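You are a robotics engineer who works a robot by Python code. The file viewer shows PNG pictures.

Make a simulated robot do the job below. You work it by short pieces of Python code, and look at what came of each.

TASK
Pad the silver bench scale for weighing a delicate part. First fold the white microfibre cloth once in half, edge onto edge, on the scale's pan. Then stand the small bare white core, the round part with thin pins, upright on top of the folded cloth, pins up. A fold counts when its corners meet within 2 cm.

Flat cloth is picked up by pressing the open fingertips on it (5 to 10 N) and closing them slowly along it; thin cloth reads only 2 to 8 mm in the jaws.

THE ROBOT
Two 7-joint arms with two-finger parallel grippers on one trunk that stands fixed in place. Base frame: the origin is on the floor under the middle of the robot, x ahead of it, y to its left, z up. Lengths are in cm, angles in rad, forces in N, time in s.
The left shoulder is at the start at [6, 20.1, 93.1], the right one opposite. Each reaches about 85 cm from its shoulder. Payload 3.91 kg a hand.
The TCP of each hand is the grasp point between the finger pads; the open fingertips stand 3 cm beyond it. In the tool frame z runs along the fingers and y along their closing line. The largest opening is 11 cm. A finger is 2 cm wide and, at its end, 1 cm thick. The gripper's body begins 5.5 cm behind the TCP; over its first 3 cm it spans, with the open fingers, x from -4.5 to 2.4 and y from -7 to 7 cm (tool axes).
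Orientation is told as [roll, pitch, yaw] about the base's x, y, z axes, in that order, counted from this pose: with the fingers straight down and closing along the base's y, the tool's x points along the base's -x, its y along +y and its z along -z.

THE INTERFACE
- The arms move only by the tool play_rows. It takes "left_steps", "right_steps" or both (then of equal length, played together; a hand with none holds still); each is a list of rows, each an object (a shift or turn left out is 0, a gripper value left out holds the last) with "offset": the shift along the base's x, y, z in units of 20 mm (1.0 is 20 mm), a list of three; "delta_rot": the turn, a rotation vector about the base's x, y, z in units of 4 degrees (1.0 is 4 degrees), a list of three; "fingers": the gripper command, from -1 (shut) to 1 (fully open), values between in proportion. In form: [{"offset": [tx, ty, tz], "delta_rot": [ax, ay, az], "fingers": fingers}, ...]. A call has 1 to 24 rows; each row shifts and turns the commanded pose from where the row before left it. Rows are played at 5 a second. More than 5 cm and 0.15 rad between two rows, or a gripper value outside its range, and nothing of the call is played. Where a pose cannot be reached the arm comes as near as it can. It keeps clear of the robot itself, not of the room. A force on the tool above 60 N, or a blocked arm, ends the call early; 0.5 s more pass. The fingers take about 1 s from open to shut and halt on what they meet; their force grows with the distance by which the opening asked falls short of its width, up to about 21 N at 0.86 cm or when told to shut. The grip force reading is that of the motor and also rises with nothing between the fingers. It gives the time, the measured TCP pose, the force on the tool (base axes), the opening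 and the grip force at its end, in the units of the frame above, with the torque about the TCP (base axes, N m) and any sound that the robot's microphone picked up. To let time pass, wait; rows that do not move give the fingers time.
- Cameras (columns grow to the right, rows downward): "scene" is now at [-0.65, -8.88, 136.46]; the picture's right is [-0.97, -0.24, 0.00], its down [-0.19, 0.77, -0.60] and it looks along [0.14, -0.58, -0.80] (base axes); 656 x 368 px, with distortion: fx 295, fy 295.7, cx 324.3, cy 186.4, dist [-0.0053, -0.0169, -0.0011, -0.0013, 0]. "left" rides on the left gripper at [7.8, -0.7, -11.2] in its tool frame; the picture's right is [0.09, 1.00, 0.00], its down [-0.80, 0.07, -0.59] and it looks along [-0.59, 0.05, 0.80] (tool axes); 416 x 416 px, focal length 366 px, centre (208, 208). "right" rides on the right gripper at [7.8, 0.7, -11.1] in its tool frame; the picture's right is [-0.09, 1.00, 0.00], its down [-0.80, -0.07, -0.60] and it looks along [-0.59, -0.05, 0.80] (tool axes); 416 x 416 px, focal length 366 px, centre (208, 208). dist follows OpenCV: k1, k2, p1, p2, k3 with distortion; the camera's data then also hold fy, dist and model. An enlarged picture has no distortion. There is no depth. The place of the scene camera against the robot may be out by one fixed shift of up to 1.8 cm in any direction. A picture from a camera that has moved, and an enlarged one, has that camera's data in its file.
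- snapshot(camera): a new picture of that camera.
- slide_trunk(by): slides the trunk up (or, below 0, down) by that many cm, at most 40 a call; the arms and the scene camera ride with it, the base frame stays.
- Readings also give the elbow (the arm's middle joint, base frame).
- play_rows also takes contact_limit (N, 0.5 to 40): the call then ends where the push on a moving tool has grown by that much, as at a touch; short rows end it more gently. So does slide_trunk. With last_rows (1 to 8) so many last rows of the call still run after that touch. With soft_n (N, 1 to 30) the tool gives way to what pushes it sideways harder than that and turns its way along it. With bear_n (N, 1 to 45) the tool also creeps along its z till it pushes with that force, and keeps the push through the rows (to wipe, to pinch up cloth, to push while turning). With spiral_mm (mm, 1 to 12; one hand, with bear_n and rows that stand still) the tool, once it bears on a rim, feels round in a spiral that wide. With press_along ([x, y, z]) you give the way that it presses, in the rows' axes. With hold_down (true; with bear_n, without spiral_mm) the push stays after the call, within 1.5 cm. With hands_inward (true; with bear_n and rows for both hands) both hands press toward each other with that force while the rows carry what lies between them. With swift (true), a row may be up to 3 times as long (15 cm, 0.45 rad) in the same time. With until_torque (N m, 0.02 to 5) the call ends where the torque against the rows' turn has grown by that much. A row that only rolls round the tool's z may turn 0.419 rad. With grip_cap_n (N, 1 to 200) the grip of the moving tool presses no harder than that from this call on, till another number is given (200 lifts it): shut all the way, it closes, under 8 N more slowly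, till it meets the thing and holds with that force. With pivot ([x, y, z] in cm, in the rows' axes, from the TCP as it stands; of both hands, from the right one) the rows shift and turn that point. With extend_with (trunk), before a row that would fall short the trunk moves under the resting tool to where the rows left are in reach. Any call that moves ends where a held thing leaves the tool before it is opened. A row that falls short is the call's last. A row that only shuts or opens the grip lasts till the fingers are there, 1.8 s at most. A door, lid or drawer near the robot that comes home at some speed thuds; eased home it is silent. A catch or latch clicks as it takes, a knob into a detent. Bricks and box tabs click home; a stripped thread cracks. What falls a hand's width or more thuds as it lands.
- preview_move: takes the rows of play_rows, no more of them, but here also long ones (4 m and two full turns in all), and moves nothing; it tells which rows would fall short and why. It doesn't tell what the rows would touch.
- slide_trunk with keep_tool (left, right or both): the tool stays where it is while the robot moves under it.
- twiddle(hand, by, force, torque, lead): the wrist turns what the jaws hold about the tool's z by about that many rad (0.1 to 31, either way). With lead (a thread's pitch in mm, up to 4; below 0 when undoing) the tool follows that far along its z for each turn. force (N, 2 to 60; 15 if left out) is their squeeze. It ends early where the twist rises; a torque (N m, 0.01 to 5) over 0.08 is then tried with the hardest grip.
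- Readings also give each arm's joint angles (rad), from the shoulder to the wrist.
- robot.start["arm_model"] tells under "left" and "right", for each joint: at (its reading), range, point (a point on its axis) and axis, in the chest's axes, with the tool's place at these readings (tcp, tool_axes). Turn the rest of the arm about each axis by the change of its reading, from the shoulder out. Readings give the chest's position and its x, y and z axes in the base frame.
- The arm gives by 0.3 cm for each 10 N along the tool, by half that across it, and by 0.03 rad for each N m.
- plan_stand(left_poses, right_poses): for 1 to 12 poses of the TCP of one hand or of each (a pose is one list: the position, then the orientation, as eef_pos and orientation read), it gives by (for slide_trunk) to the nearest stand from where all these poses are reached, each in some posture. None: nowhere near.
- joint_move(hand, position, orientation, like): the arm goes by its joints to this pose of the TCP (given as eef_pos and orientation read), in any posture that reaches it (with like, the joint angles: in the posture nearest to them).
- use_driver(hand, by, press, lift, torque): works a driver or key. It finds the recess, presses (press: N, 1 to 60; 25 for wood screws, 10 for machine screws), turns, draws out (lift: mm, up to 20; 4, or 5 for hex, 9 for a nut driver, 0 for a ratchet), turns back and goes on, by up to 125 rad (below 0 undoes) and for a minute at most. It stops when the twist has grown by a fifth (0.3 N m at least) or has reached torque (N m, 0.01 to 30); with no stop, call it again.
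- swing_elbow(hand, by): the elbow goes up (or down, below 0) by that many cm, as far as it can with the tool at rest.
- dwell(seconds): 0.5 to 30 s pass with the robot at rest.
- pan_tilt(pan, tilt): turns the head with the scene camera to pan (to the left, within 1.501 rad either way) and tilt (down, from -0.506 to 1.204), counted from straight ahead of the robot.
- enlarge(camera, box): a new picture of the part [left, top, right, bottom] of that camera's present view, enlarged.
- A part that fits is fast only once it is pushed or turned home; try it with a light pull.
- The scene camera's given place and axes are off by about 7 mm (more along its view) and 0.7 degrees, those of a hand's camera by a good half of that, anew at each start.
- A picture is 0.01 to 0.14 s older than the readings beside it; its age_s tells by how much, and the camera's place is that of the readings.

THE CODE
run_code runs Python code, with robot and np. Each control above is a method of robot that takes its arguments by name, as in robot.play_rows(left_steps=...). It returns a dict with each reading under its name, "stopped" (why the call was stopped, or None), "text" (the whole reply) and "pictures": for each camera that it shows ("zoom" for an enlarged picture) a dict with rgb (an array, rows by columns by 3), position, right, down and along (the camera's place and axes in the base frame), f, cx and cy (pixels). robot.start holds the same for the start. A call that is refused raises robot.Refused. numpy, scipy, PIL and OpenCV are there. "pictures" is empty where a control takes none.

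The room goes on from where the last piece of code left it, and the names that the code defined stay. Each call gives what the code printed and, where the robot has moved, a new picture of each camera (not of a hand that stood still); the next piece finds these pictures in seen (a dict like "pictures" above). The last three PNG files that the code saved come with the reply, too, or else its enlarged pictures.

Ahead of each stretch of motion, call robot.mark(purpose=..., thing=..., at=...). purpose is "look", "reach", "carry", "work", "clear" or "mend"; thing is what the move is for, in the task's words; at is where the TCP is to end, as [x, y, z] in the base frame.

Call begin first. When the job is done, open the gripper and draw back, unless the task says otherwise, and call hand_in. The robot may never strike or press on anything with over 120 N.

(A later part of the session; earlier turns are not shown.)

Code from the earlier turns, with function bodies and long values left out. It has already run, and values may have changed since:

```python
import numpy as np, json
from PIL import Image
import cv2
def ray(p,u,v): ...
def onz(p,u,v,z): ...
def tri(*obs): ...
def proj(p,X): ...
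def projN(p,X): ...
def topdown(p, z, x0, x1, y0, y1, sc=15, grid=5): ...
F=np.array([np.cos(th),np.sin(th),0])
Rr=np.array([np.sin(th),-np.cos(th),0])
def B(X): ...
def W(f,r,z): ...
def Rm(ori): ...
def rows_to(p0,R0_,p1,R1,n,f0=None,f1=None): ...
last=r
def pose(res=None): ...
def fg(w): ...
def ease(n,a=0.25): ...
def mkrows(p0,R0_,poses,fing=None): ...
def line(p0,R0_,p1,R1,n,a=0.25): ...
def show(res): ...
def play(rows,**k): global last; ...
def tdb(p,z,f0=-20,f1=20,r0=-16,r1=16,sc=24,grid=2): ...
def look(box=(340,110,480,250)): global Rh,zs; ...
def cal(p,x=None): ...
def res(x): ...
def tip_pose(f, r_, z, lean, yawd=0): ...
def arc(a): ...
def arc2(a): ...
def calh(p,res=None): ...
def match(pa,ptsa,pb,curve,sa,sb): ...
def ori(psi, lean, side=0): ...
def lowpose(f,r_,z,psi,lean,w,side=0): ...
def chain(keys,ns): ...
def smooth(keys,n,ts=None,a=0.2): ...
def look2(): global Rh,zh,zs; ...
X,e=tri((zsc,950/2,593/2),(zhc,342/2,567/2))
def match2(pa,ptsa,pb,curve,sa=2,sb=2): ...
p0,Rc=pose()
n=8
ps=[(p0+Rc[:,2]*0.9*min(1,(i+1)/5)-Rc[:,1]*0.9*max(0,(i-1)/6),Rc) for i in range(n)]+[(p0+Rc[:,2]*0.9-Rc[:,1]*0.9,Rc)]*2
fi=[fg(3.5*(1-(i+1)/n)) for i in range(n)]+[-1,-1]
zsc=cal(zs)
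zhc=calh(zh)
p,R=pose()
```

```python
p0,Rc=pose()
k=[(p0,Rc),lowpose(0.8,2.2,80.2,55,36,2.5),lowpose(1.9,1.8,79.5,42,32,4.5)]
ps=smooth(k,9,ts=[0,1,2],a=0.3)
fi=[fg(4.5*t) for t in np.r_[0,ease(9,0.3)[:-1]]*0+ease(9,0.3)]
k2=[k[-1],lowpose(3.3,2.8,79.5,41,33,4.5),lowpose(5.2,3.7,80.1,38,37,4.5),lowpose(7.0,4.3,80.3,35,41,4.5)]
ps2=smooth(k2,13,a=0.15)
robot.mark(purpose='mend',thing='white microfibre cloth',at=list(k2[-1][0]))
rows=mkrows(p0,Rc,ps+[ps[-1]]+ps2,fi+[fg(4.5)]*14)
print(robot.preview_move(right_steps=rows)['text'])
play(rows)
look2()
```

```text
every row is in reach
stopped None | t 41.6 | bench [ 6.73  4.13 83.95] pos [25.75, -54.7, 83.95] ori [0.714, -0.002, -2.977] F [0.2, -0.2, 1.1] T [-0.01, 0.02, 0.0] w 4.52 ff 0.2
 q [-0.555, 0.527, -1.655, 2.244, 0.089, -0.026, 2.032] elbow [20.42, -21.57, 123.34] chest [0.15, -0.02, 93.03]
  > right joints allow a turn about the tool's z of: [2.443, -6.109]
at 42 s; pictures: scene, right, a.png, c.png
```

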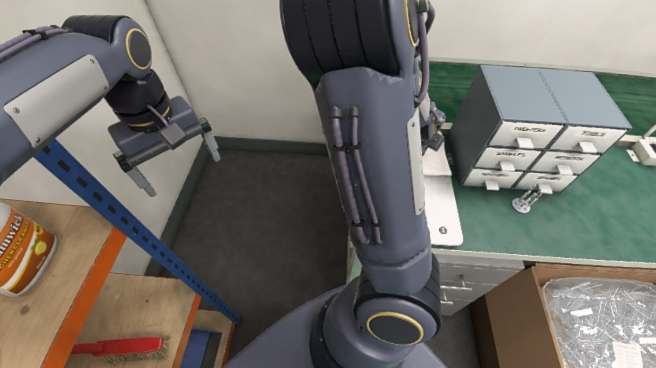

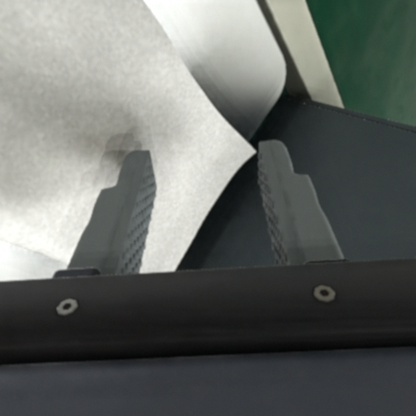

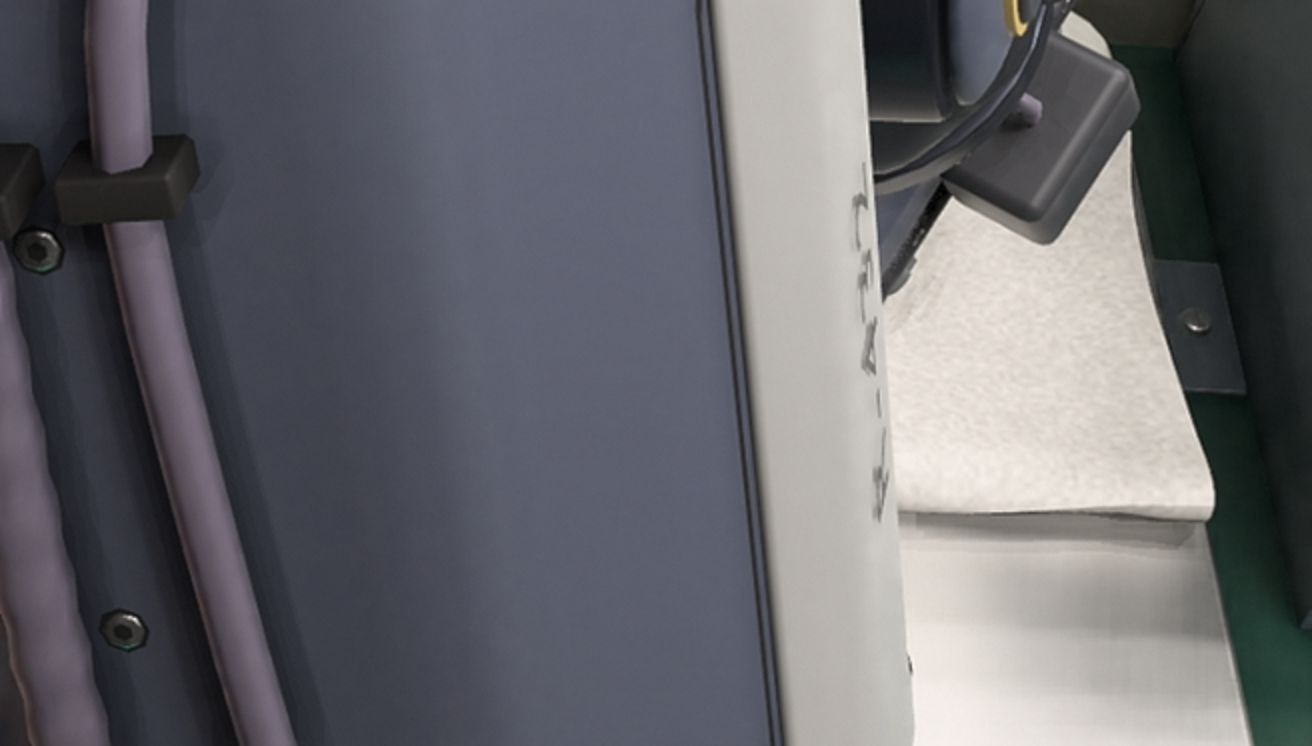

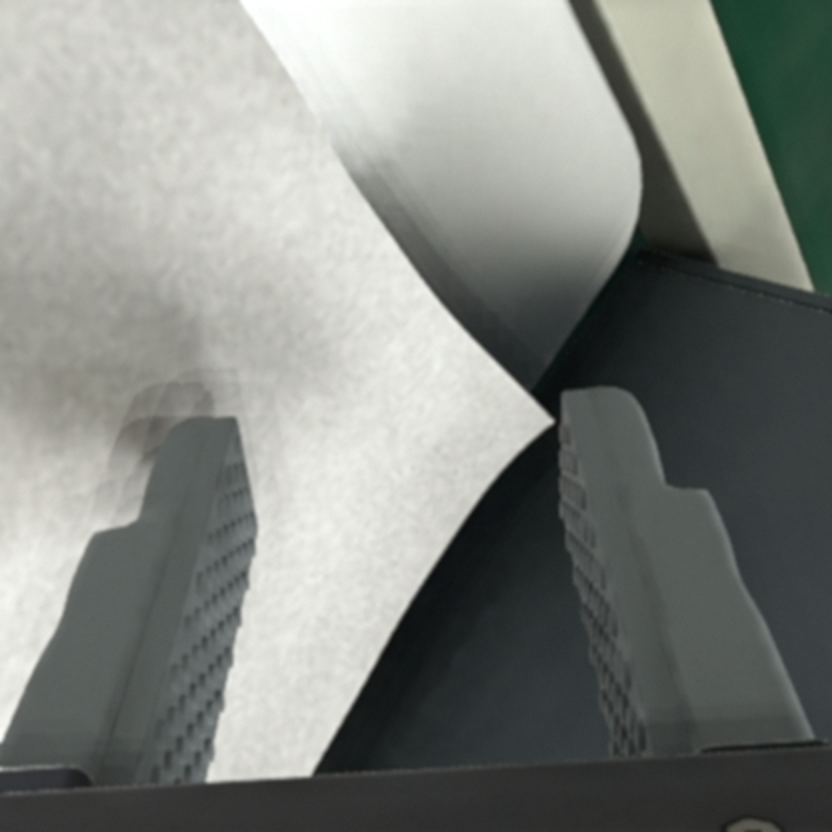

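```python
zsc=cal(zs);zhc=calh(zh);p,R=pose()
for z in (78.4,78.7,79.2): print('C',B(onz(zhc,553/2,423/2,z)),[B(onz(zhc,u/2,v/2,z)) for u,v in [(430,285),(240,0),(480,500),(315,775)]])
match2(zsc,[(1130,140),(1135,200),(1155,300),(1190,400)],zhc,[(553,423),(480,500),(400,625),(315,775)])
Image.fromarray(np.hstack([tdb(zsc,78.7,-8,18,-14,14,28),tdb(calh(Rh),78.7,-8,18,-14,14,28)])).save('c.png')
```

```text
C [12.15 11.82 78.4 ] [array([11.9 ,  6.67, 78.4 ]), array([12.31,  0.8 , 78.4 ]), array([ 9.79, 11.27, 78.4 ]), array([ 3.05, 11.95, 78.4 ])]
C [12.02 11.44 78.7 ] [array([11.78,  6.4 , 78.7 ]), array([12.18,  0.66, 78.7 ]), array([ 9.72, 10.9 , 78.7 ]), array([ 3.11, 11.57, 78.7 ])]
C [11.81 10.82 79.2 ] [array([11.58,  5.96, 79.2 ]), array([11.96,  0.41, 79.2 ]), array([ 9.59, 10.3 , 79.2 ]), array([ 3.21, 10.95, 79.2 ])]
(1130, 140) [11.53 10.64 79.3 ] [0.0, 0.0] tool [-2.6   2.74  8.54]
(1135, 200) [ 9.96 10.64 78.98] [0.0, 0.0] tool [-3.49  1.56  7.93]
(1155, 300) [ 6.94 10.67 79.02] [0.0, 0.0] tool [-5.24 -0.28  6.3 ]
(1190, 400) [ 4.07 10.99 79.06] [0.0, 0.0] tool [-7.15 -1.89  4.85]
at 42 s; pictures: c.png
```

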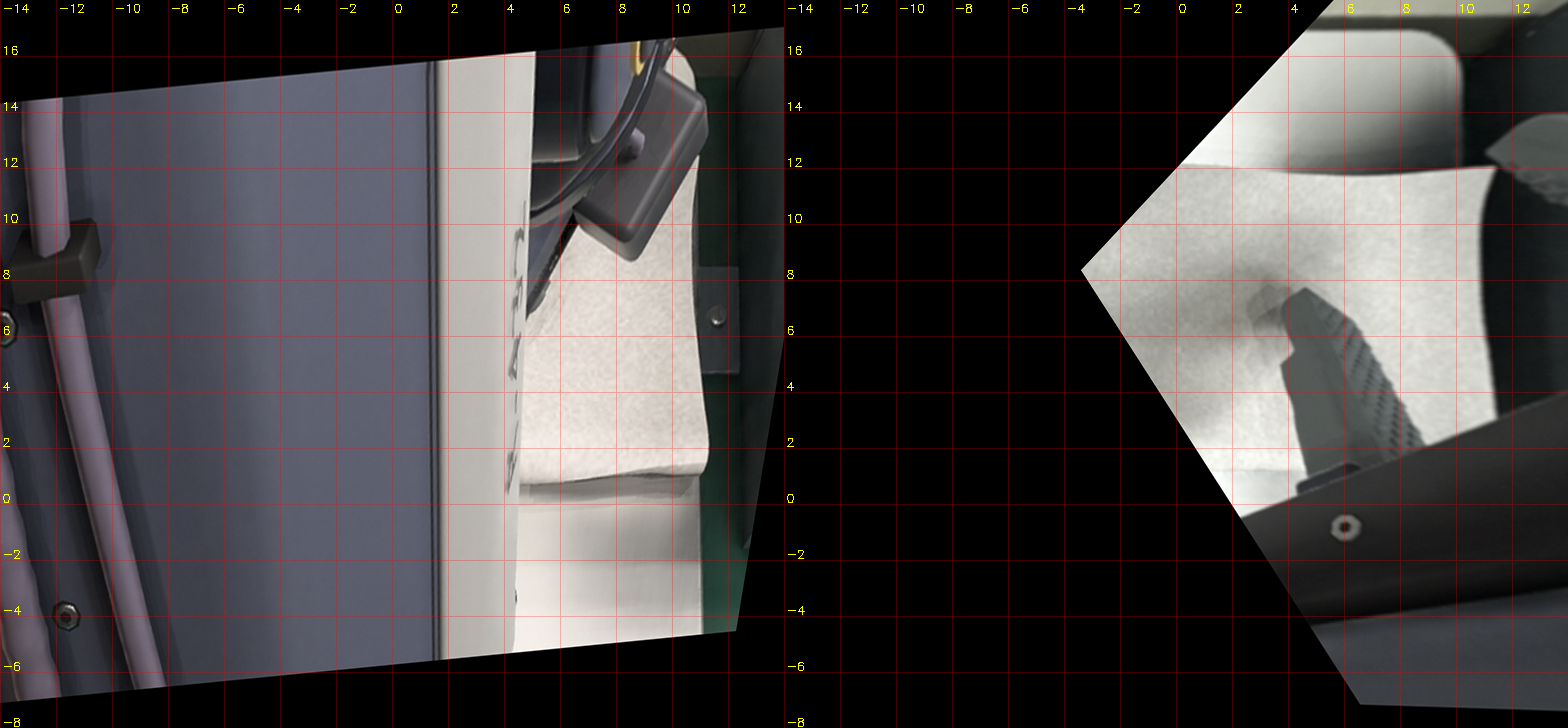

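```python
p0,Rc=pose()
e=(W(0,1,92),ori(-10,5))
k=[(p0,Rc),(p0+np.array([0,0,2.5])-1.0*F,ori(28,35)),e]
robot.mark(purpose='clear',thing='white microfibre cloth',at=list(e[0]))
play(mkrows(p0,Rc,smooth(k,12,ts=[0,1,4.5])))
look2()
```

```text
stopped None | t 44.4 | bench [ 0.23  0.88 92.09] pos [23.53, -47.78, 92.09] ori [0.089, 0.004, -2.196] F [0.7, -1.0, -0.6] T [0.04, -0.02, -0.03] w 4.52 ff 0.2
 q [-1.173, 0.34, -2.3, 1.95, 0.168, 1.03, 1.019] elbow [10.45, -21.14, 126.78] chest [0.13, -0.03, 93.07]
  > right joints allow a turn about the tool's z of: [2.967, -4.189]
at 44 s; pictures: scene, right, a.png, c.png
```

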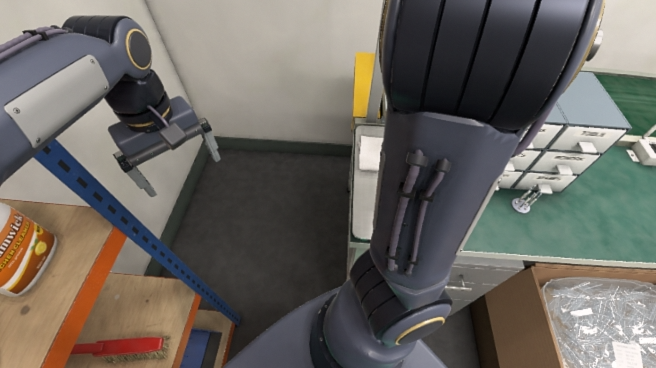

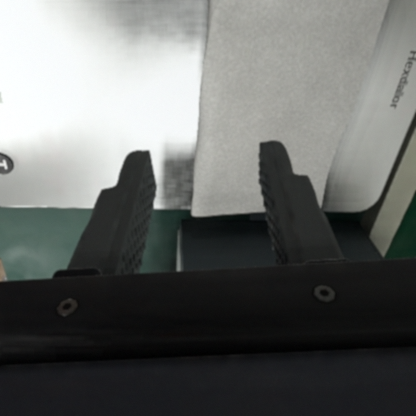

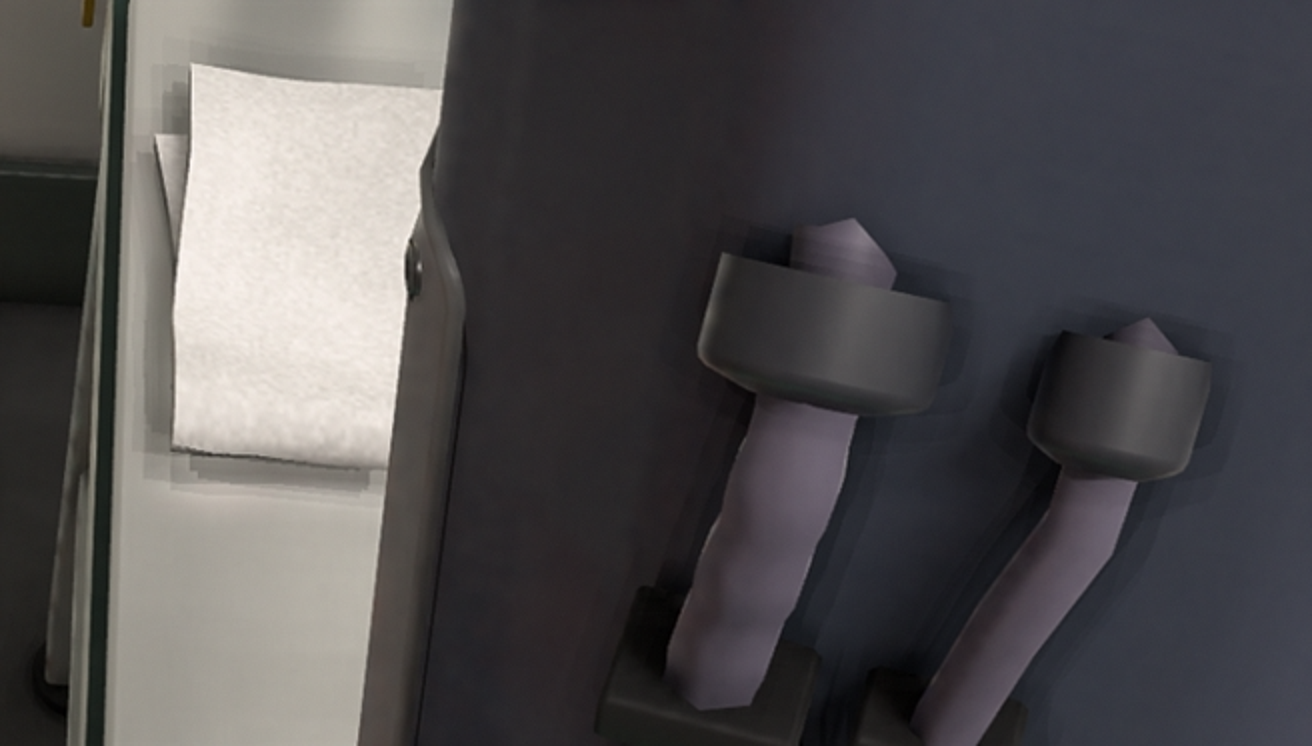

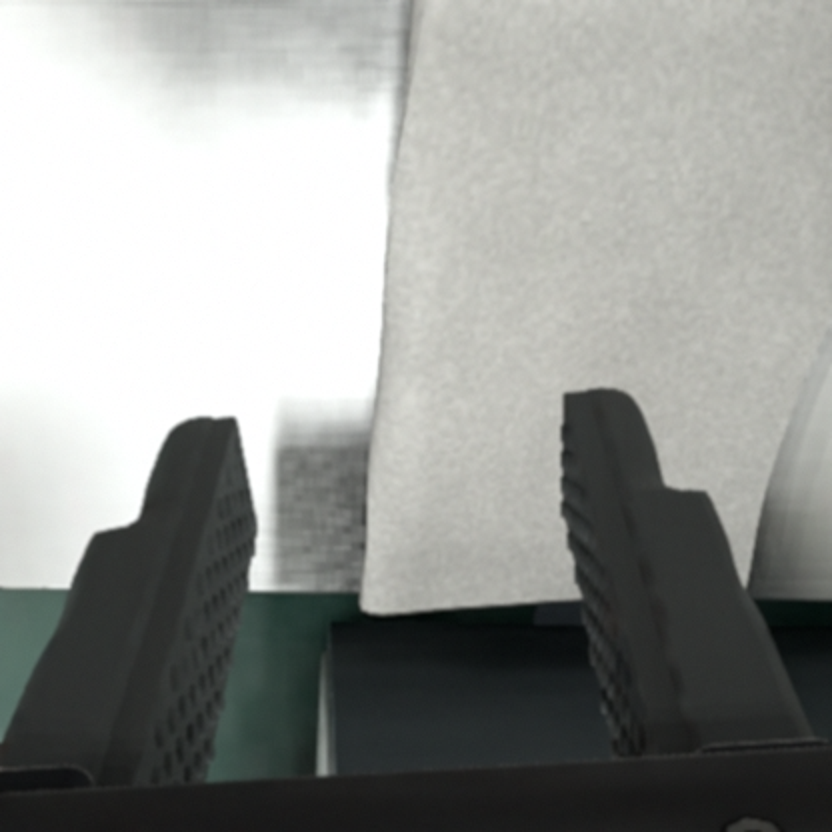

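```python
zsc=cal(zs)
A_=onz(zsc,155/2,135/2,78.4)
for z in (78.4,78.7,79.1):
    B_=onz(zsc,191/2,64/2,z);print(B(A_),B(B_),np.linalg.norm(A_-B_))
print(B(onz(zsc,172/2,447/2,78.5)))
zz=robot.enlarge(camera='scene',box=[350,130,394,176])['pictures']['zoom']
Image.fromarray(zz['rgb']).resize((1312,746),Image.BICUBIC).save('a.png')
Image.fromarray(np.hstack([tdb(zsc,78.7,-8,18,-14,14,28),tdb(calh(Rh),78.7,-8,18,-14,14,28)])).save('c.png')
```

```text
[ 10.44 -11.4   78.4 ] [ 12.83 -10.63  78.4 ] 2.5088937835011933
[ 10.44 -11.4   78.4 ] [ 12.52 -10.65  78.7 ] 2.233695734976521
[ 10.44 -11.4   78.4 ] [ 12.12 -10.68  79.1 ] 1.9542993031006886
[  1.13 -10.74  78.5 ]
at 44 s; pictures: a.png, c.png
```

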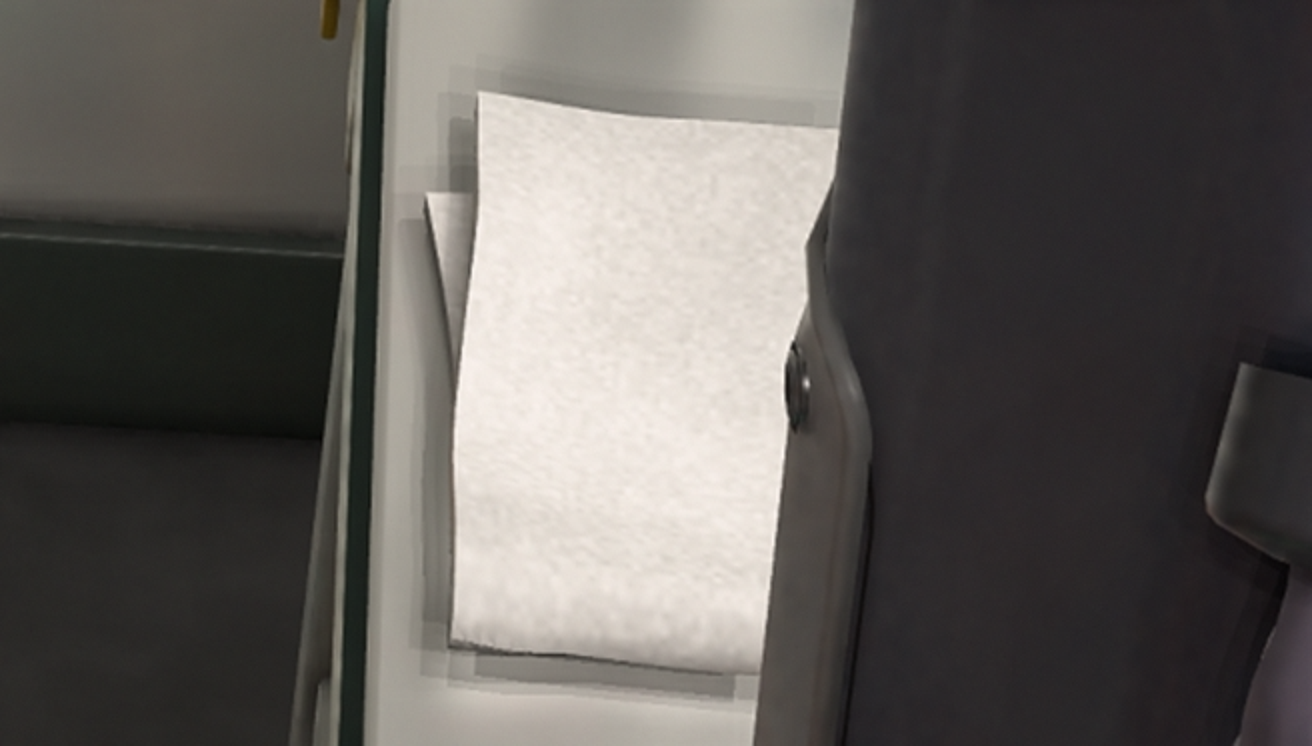

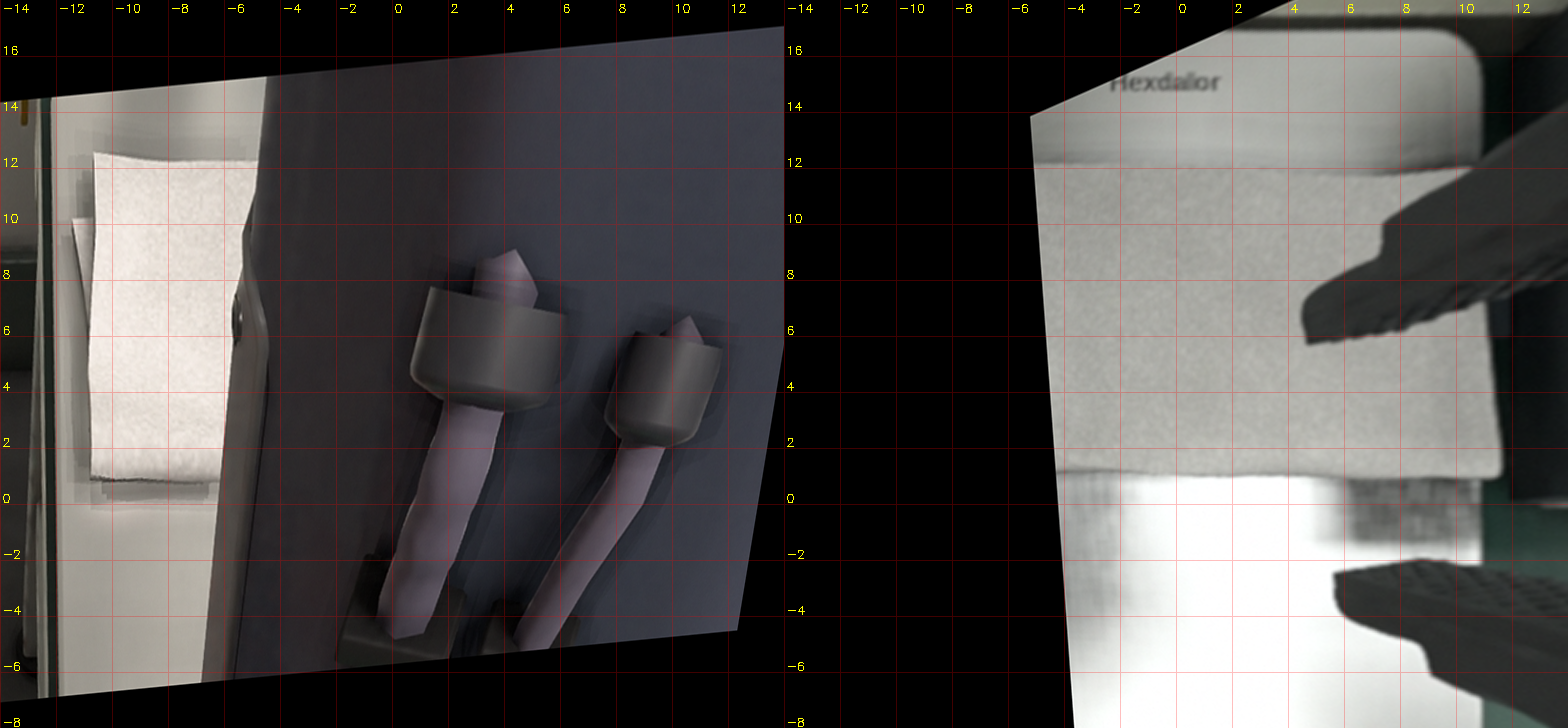

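```python
p0,Rc=pose()
def heelpose(f,r_,z,psi,lean):
    R=ori(psi,lean);return W(f,r_,z)+0.85*R[:,1]-3*R[:,2],R
e=heelpose(11.8,-9.3,80.6,8,32)
k=[(p0,Rc),heelpose(9.0,-7.5,84,3,26),e]
robot.mark(purpose='mend',thing='white microfibre cloth',at=list(heelpose(11.8,-9.3,78.4,8,32)[0]))
rows=mkrows(p0,Rc,smooth(k,12,ts=[0,3,4.5]),[fg(max(0.0,4.5*(1-(i+1)/8))) for i in range(12)])
print(robot.preview_move(right_steps=rows)['text'])
play(rows)
look2()
```

```text
every row is in reach
stopped None | t 47.1 | bench [10.83 -9.39 83.57] pos [38.28, -48.19, 83.57] ori [0.559, -0.005, -2.504] F [-0.1, -0.1, 0.4] T [-0.01, 0.03, -0.01] w 0.0 ff 15.1
 q [-0.574, 0.492, -1.386, 2.079, 0.372, 0.18, 1.518] elbow [19.45, -22.03, 124.17] chest [0.17, -0.01, 93.11]
  > right joints allow a turn about the tool's z of: [2.269, -5.934]
at 47 s; pictures: scene, right, a.png, c.png
```

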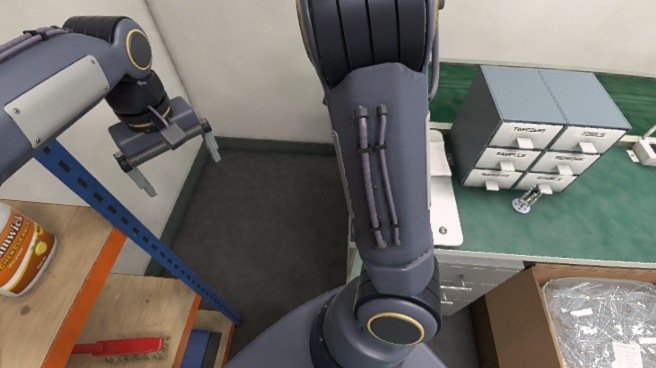

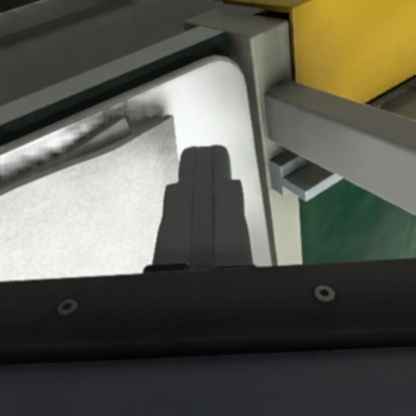

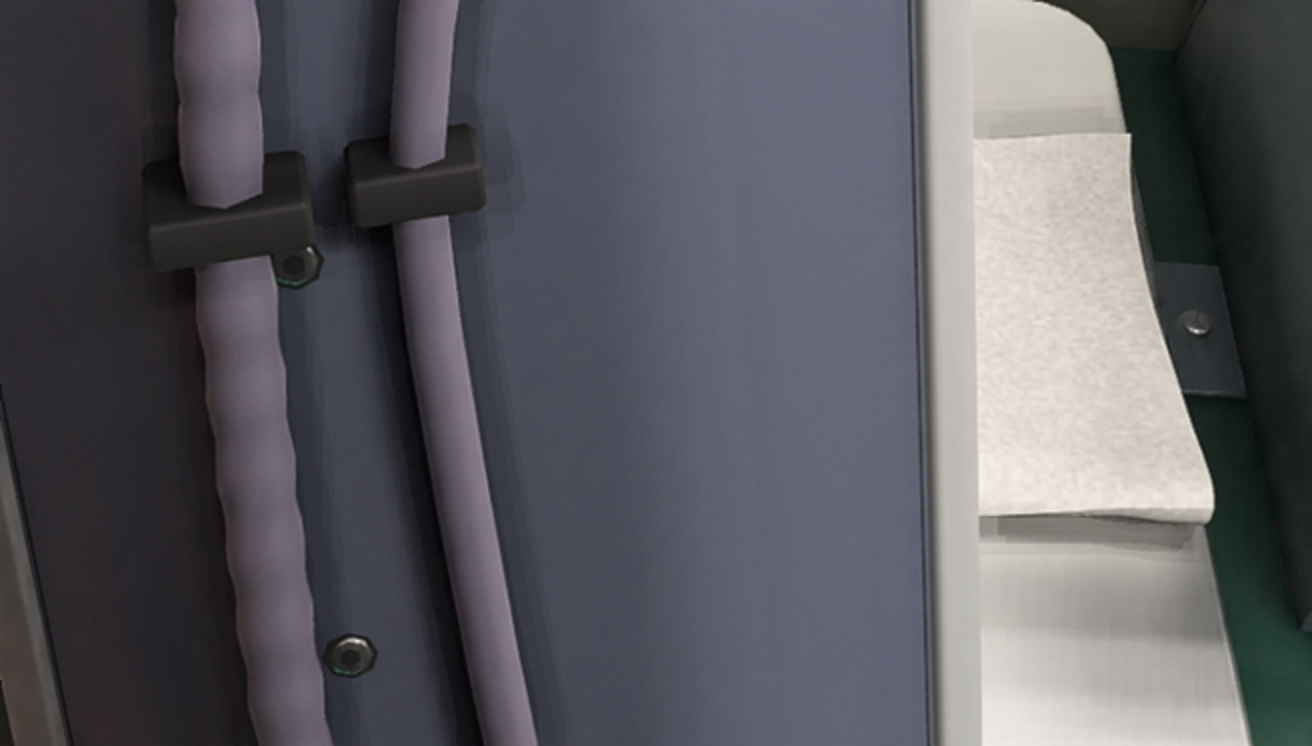

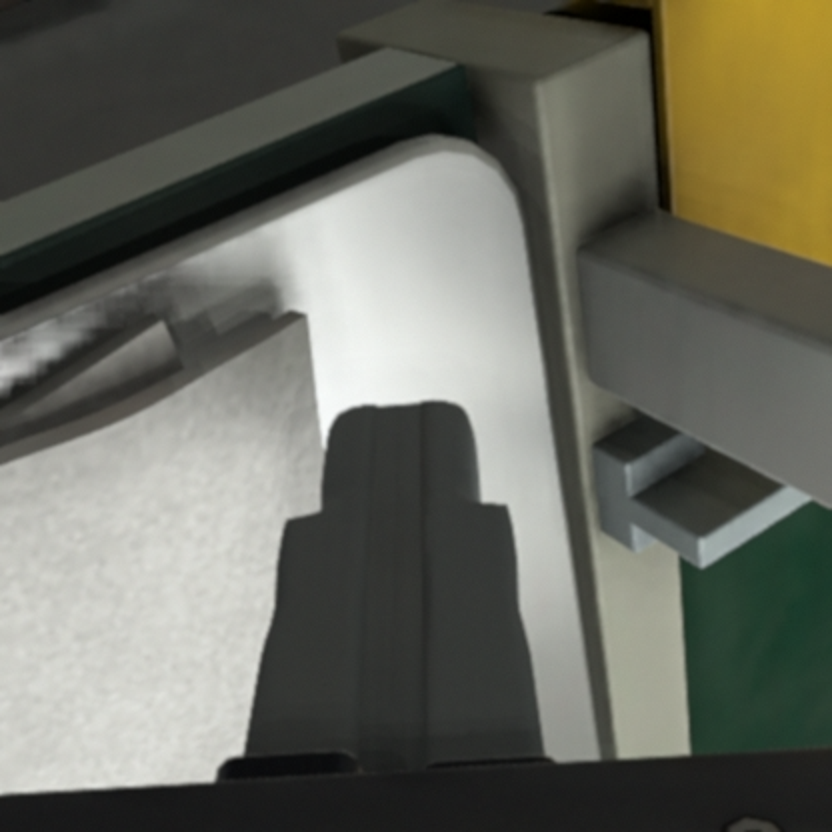

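```python
zhc=calh(zh);zzc=cal(zz);p,R=pose()
XA,e=tri((zzc,427/2,193/2),(zhc,163/2,321/2));print('A',B(XA),e)
XB,e=tri((zzc,479/2,92/2),(zhc,304/2,316/2));print('B',B(XB),e,np.linalg.norm(XA-XB))
print(B(onz(zhc,163/2,321/2,78.4)),B(onz(zhc,304/2,316/2,78.7)),B(onz(zhc,324/2,450/2,78.7)))
print('heel',B(p+R@np.array([0,-0.85,3])))
print('C',[B(onz(cal(zs),1131/2,133/2,z)) for z in (78.7,79.1)])
```

```text
A [ 10.5  -11.37  78.37] [0.01, 0.01]
B [ 12.57 -10.62  78.66] [0.0, 0.0] 2.2180581518139233
[ 10.5  -11.38  78.4 ] [ 12.55 -10.63  78.7 ] [12.23 -8.26 78.7 ]
heel [11.69 -9.26 80.58]
C [array([12.45, 11.  , 78.7 ]), array([12.05, 10.81, 79.1 ])]
at 47 s; pictures: none, as the robot has not moved
```

```python
p0,Rc=pose()
ps=[heelpose(11.8,-9.25,z,8,32) for z in (80.0,79.4,79.0,78.75,78.5,78.3,78.1,77.9)]
play(mkrows(p0,Rc,ps),contact_limit=2.0)
p0,Rc=pose()
print('heel',B(p0+Rc@np.array([0,-0.85,3])))
if last['stopped']:
    d=-1.35*F-0.6*Rr
    ps=[(p0,Rc)]+[(p0+d*t,Rc) for t in ease(7,0.2)]
    play(mkrows(p0,Rc,ps),bear_n=2.5,press_along=[0,0,-1])
look2()
p,R=pose();print('heel',B(p+R@np.array([0,-0.85,3])))
```

```text
stopped stopped in row 8 (right hand): the force on the tool changed by as much as was asked; the commanded pose now lies on the row's line, as far along as the tool got | t 49.4 | bench [10.96 -9.34 81.14] pos [38.34, -48.32, 81.14] ori [0.559, 0.004, -2.514] F [-0.4, 0.0, 1.1] T [0.0, 0.03, 0.01] w 0.0 ff 15.0
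 q [-0.431, 0.494, -1.236, 2.093, 0.4, 0.098, 1.499] elbow [20.72, -24.26, 123.57] chest [0.15, -0.01, 93.1]
  > right joints allow a turn about the tool's z of: [2.269, -6.109]
  > stopped in row 8 (right hand): the force on the tool changed by as much as was asked; the commanded pose now lies on the row's line, as far along as the tool got
heel [11.82 -9.23 78.15]
stopped None | t 51.3 | bench [ 9.57 -9.97 81.03] pos [37.82, -46.89, 81.03] ori [0.559, 0.004, -2.514] F [0.3, -0.4, 2.3] T [-0.01, -0.05, 0.0] w 0.0 ff 15.2
 q [-0.496, 0.499, -1.274, 2.136, 0.41, 0.08, 1.513] elbow [20.16, -23.02, 123.79] chest [0.15, 0.0, 93.11]
  > right joints allow a turn about the tool's z of: [2.443, -6.109]
heel [10.44 -9.85 78.04]
at 51 s; pictures: scene, right, a.png, c.png
```

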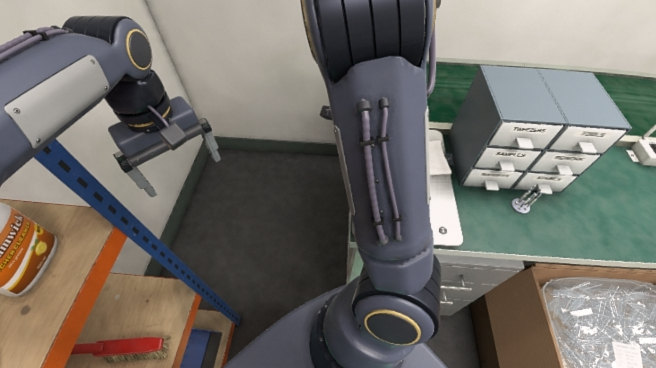

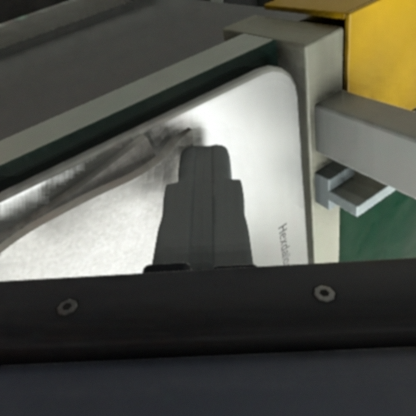

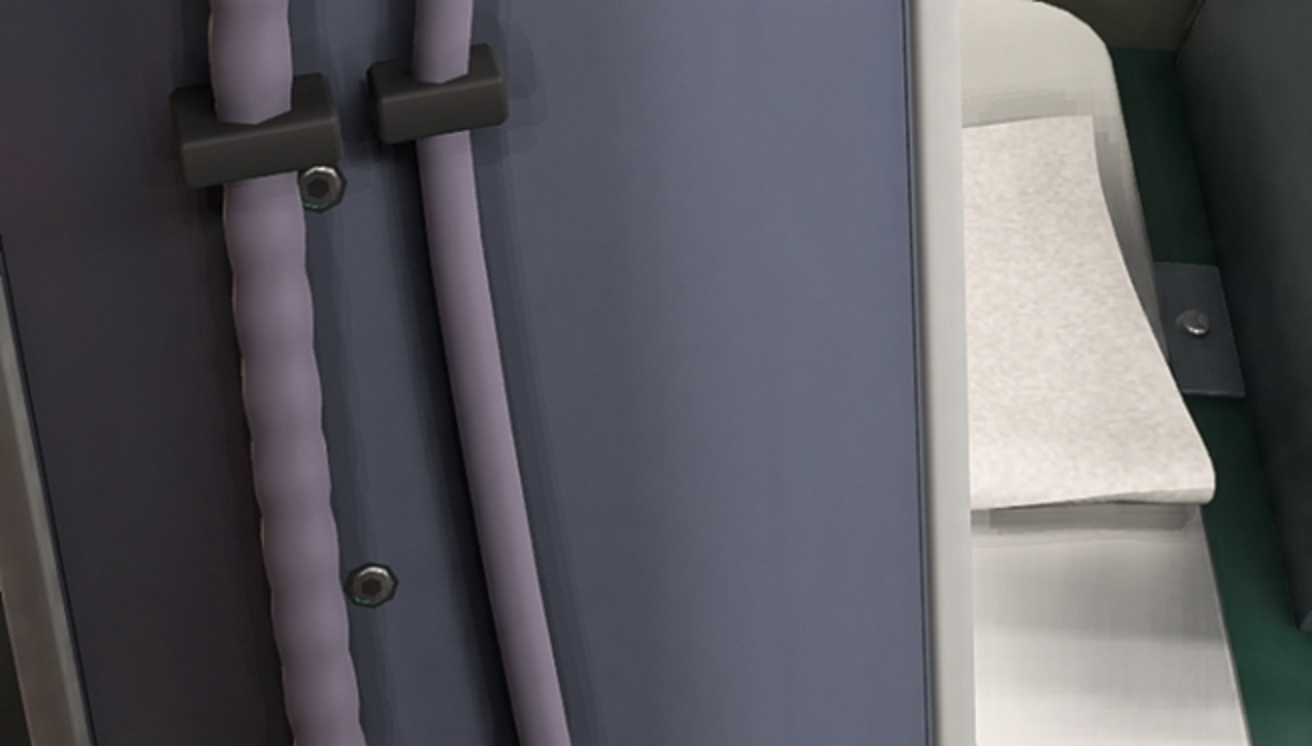

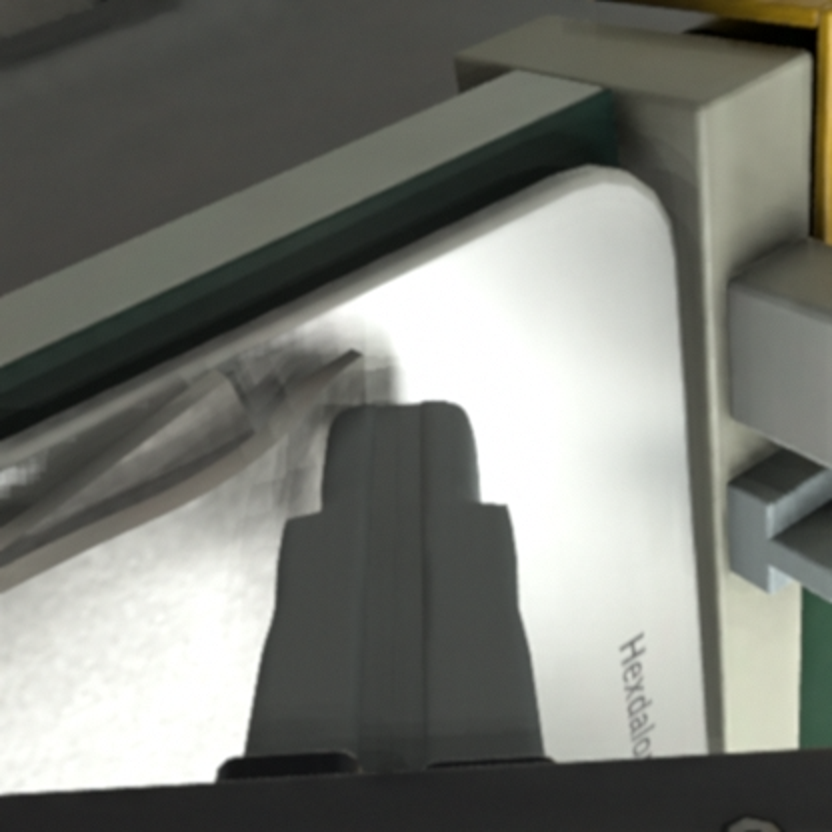

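```python
zhc=calh(zh)
zq=robot.enlarge(camera='right',box=[110,95,230,215])['pictures']['zoom']
Image.fromarray(zq['rgb']).resize((832,832),Image.BICUBIC).save('a.png')
for z in (78.3,78.4,78.6): print(z,'A',B(onz(zhc,217/2,371/2,z)),'B',B(onz(zhc,360/2,354/2,z)))
print('C',[B(onz(cal(zs),1093/2,116/2,z)) for z in (78.7,79.1)],'foldR',B(onz(cal(zs),1213/2,497/2,78.5)))
Image.fromarray(np.hstack([tdb(cal(zs),78.7,-8,18,-14,14,28),tdb(calh(Rh),78.5,-8,18,-14,14,28)])).save('c.png')
```

```text
78.3 A [  9.13 -12.11  78.3 ] B [ 11.15 -11.38  78.3 ]
78.4 A [  9.1  -12.16  78.4 ] B [ 11.11 -11.44  78.4 ]
78.6 A [  9.04 -12.26  78.6 ] B [ 11.02 -11.55  78.6 ]
C [array([12.9, 10.2, 78.7]), array([12.49, 10.02, 79.1 ])] foldR [ 1.95 11.38 78.5 ]
at 51 s; pictures: a.png, c.png
```

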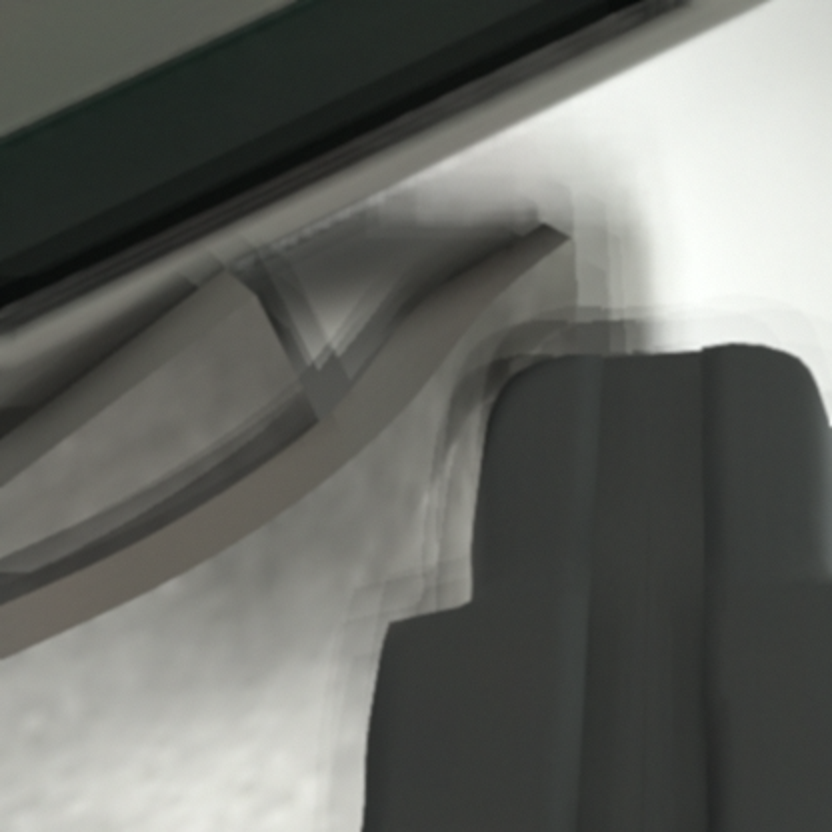

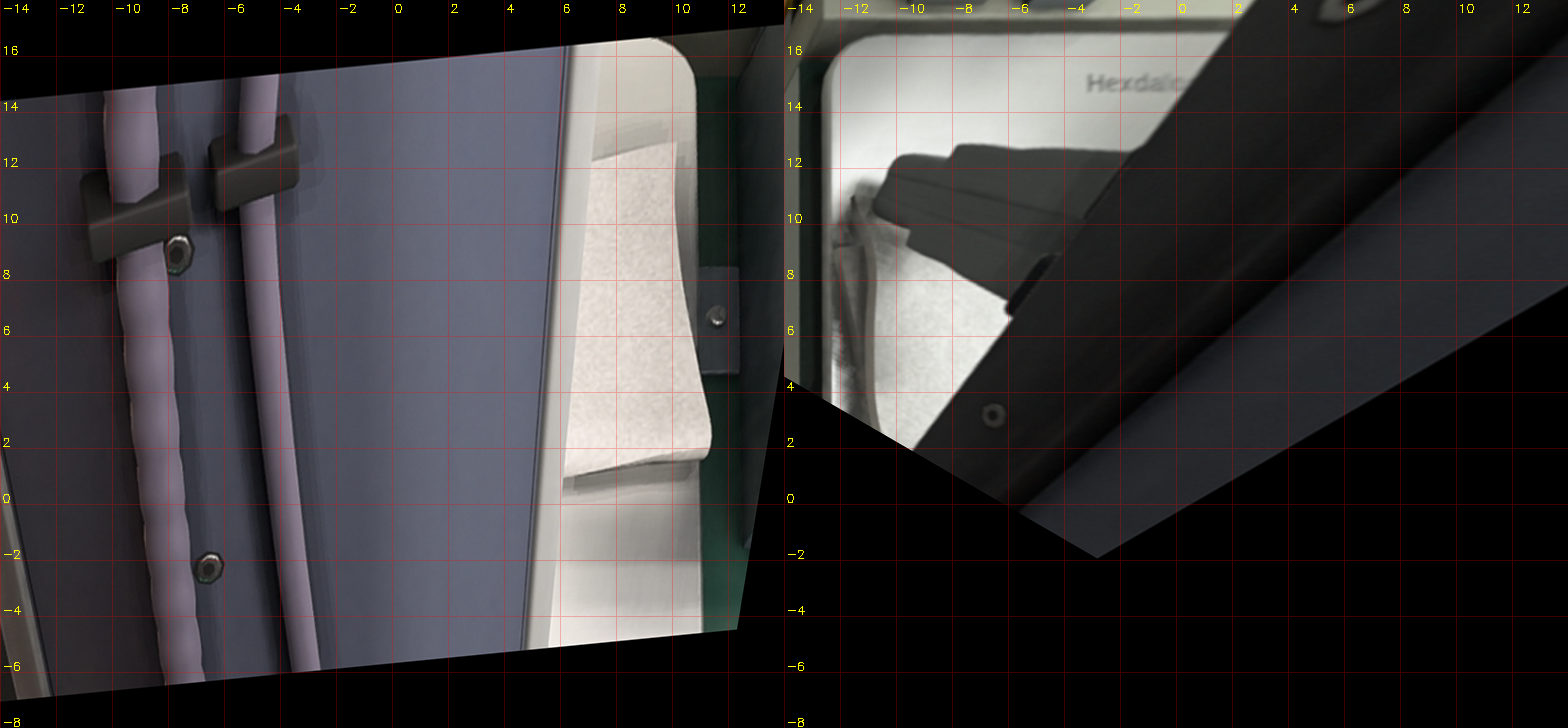

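```python
def anchorpose(f,r_,z,psi,lean,w,side=-15):
    # (f,r,z): inner right bottom corner of the front finger
    R=ori(psi,lean,side);return W(f,r_,z)-R@np.array([-1,w/2,3]),R
p0,Rc=pose()
e=anchorpose(8.35,-11.7,80.0,-20,-3.7,4.0)
for pt in ([-1,2,3],[1,2,3],[-1,-2,3],[1,-2,3],[-2.4,7,-5.5],[-4.5,3,-5.5]): print(pt,B(e[0]+e[1]@np.array(pt)))
k=[(p0,Rc),(p0+np.array([0,0,2.2]),ori(5,28)),(0.5*(p0+e[0])+np.array([0,0,2.2]),ori(-8,12,-8)),e]
robot.mark(purpose='mend',thing='white microfibre cloth',at=list(e[0]-np.array([0,0,1.8])))
n=13
rows=mkrows(p0,Rc,smooth(k,n,ts=[0,1,2.5,4.2]),[fg(4.0*np.clip((i-2)/7,0,1)) for i in range(n)])
print(robot.preview_move(right_steps=rows)['text'])
play(rows)
look2()
```

```text
[-1, 2, 3] [  8.35 -11.7   80.  ]
[1, 2, 3] [  7.72 -13.53  80.52]
[-1, -2, 3] [  4.6  -10.33  80.26]
[1, -2, 3] [  3.97 -12.16  80.77]
[-2.4, 7, -5.5] [ 14.73 -10.24  87.51]
[-4.5, 3, -5.5] [11.64 -6.96 87.22]
every row is in reach
stopped None | t 54.2 | bench [  6.67 -11.11  83.26] pos [36.61, -44.02, 83.26] ori [-0.067, 0.265, -2.03] F [-0.1, 0.0, -0.2] T [-0.01, -0.02, -0.02] w 4.06 ff 0.0
 q [-0.075, 0.438, -1.004, 1.721, 0.401, 1.1, 0.979] elbow [20.12, -29.76, 122.14] chest [0.17, -0.04, 93.11]
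  > right joints allow a turn about the tool's z of: [2.618, -4.363]
at 54 s; pictures: scene, right, a.png, c.png
```

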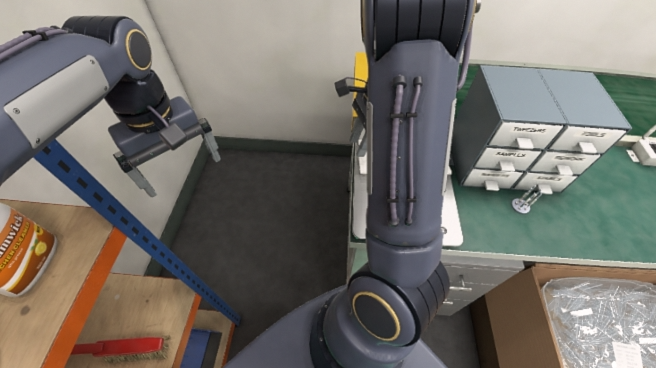

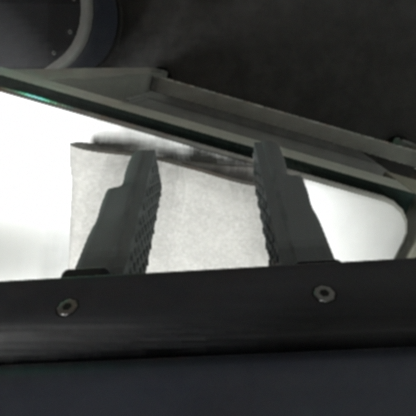

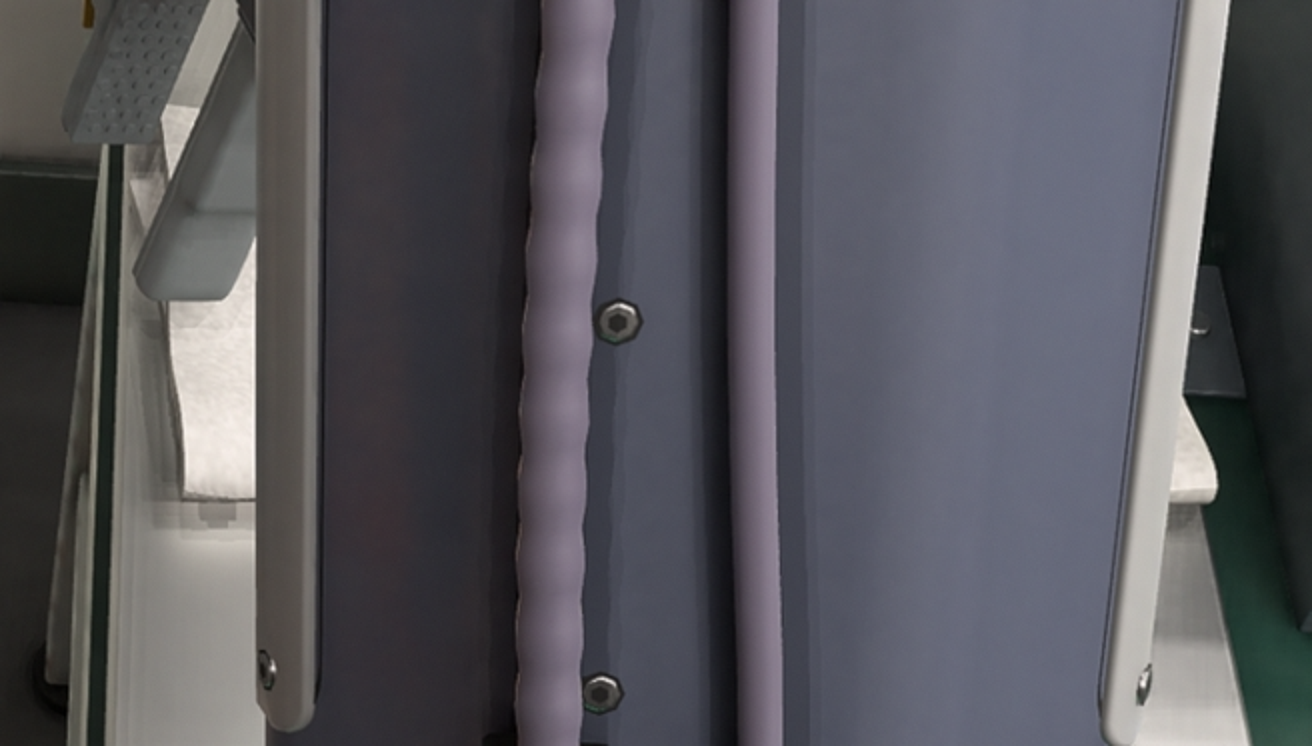

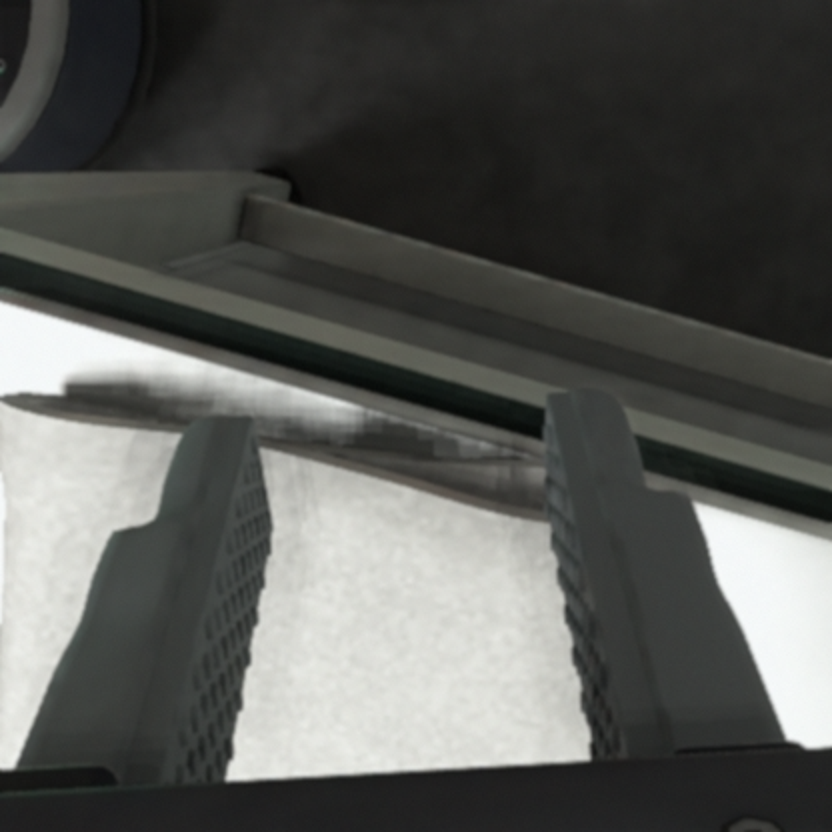

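```python
zz=robot.enlarge(camera='scene',box=[350,135,385,178])['pictures']['zoom']
zq=robot.enlarge(camera='right',box=[170,100,310,240])['pictures']['zoom']
p,R=pose()
def draw(pic,pts,sc,name):
    im=cv2.resize(pic['rgb'],None,fx=sc,fy=sc,interpolation=cv2.INTER_CUBIC)
    for X,c in pts:
        u,v=(proj(pic,X)+0.0)*sc;cv2.circle(im,(int(u),int(v)),3,c,-1)
    Image.fromarray(im).save(name)
pts=[]
for pt in ([-1,2.03,3],[1,2.03,3],[-1,-2.03,3],[-1,-2.7,3],[-1,2.7,3]):
    X=p+R@np.array(pt);print(B(X));pts+=[(X,(0,0,255)),(X-np.array([0,0,1.6]),(255,0,0))]
draw(cal(zz),pts,2,'a.png');draw(calh(zq),pts,2,'c.png')
zsc=cal(zs);zhc=calh(zh)
print('A',B(onz(zsc,129/2,179/2,78.4)),'B',B(onz(zsc,163/2,104/2,78.7)))
print([B(onz(zhc,u/2,v/2,z)) for u,v,z in [(545,457,78.4),(545,521,78.7),(470,502,78.7),(270,452,78.8),(3,398,78.7)]])
```

```text
[  8.44 -11.57  79.98]
[  7.8 -13.4  80.5]
[  4.65 -10.16  80.24]
[ 4.02 -9.93 80.28]
[  9.07 -11.81  79.93]
A [  9.03 -11.97  78.4 ] B [ 11.19 -11.28  78.7 ]
[array([  8.39, -12.05,  78.4 ]), array([  8.7 , -11.08,  78.7 ]), array([  7.4 , -11.03,  78.7 ]), array([  3.98, -10.93,  78.8 ]), array([ -0.59, -10.5 ,  78.7 ])]
at 54 s; pictures: a.png, c.png
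```

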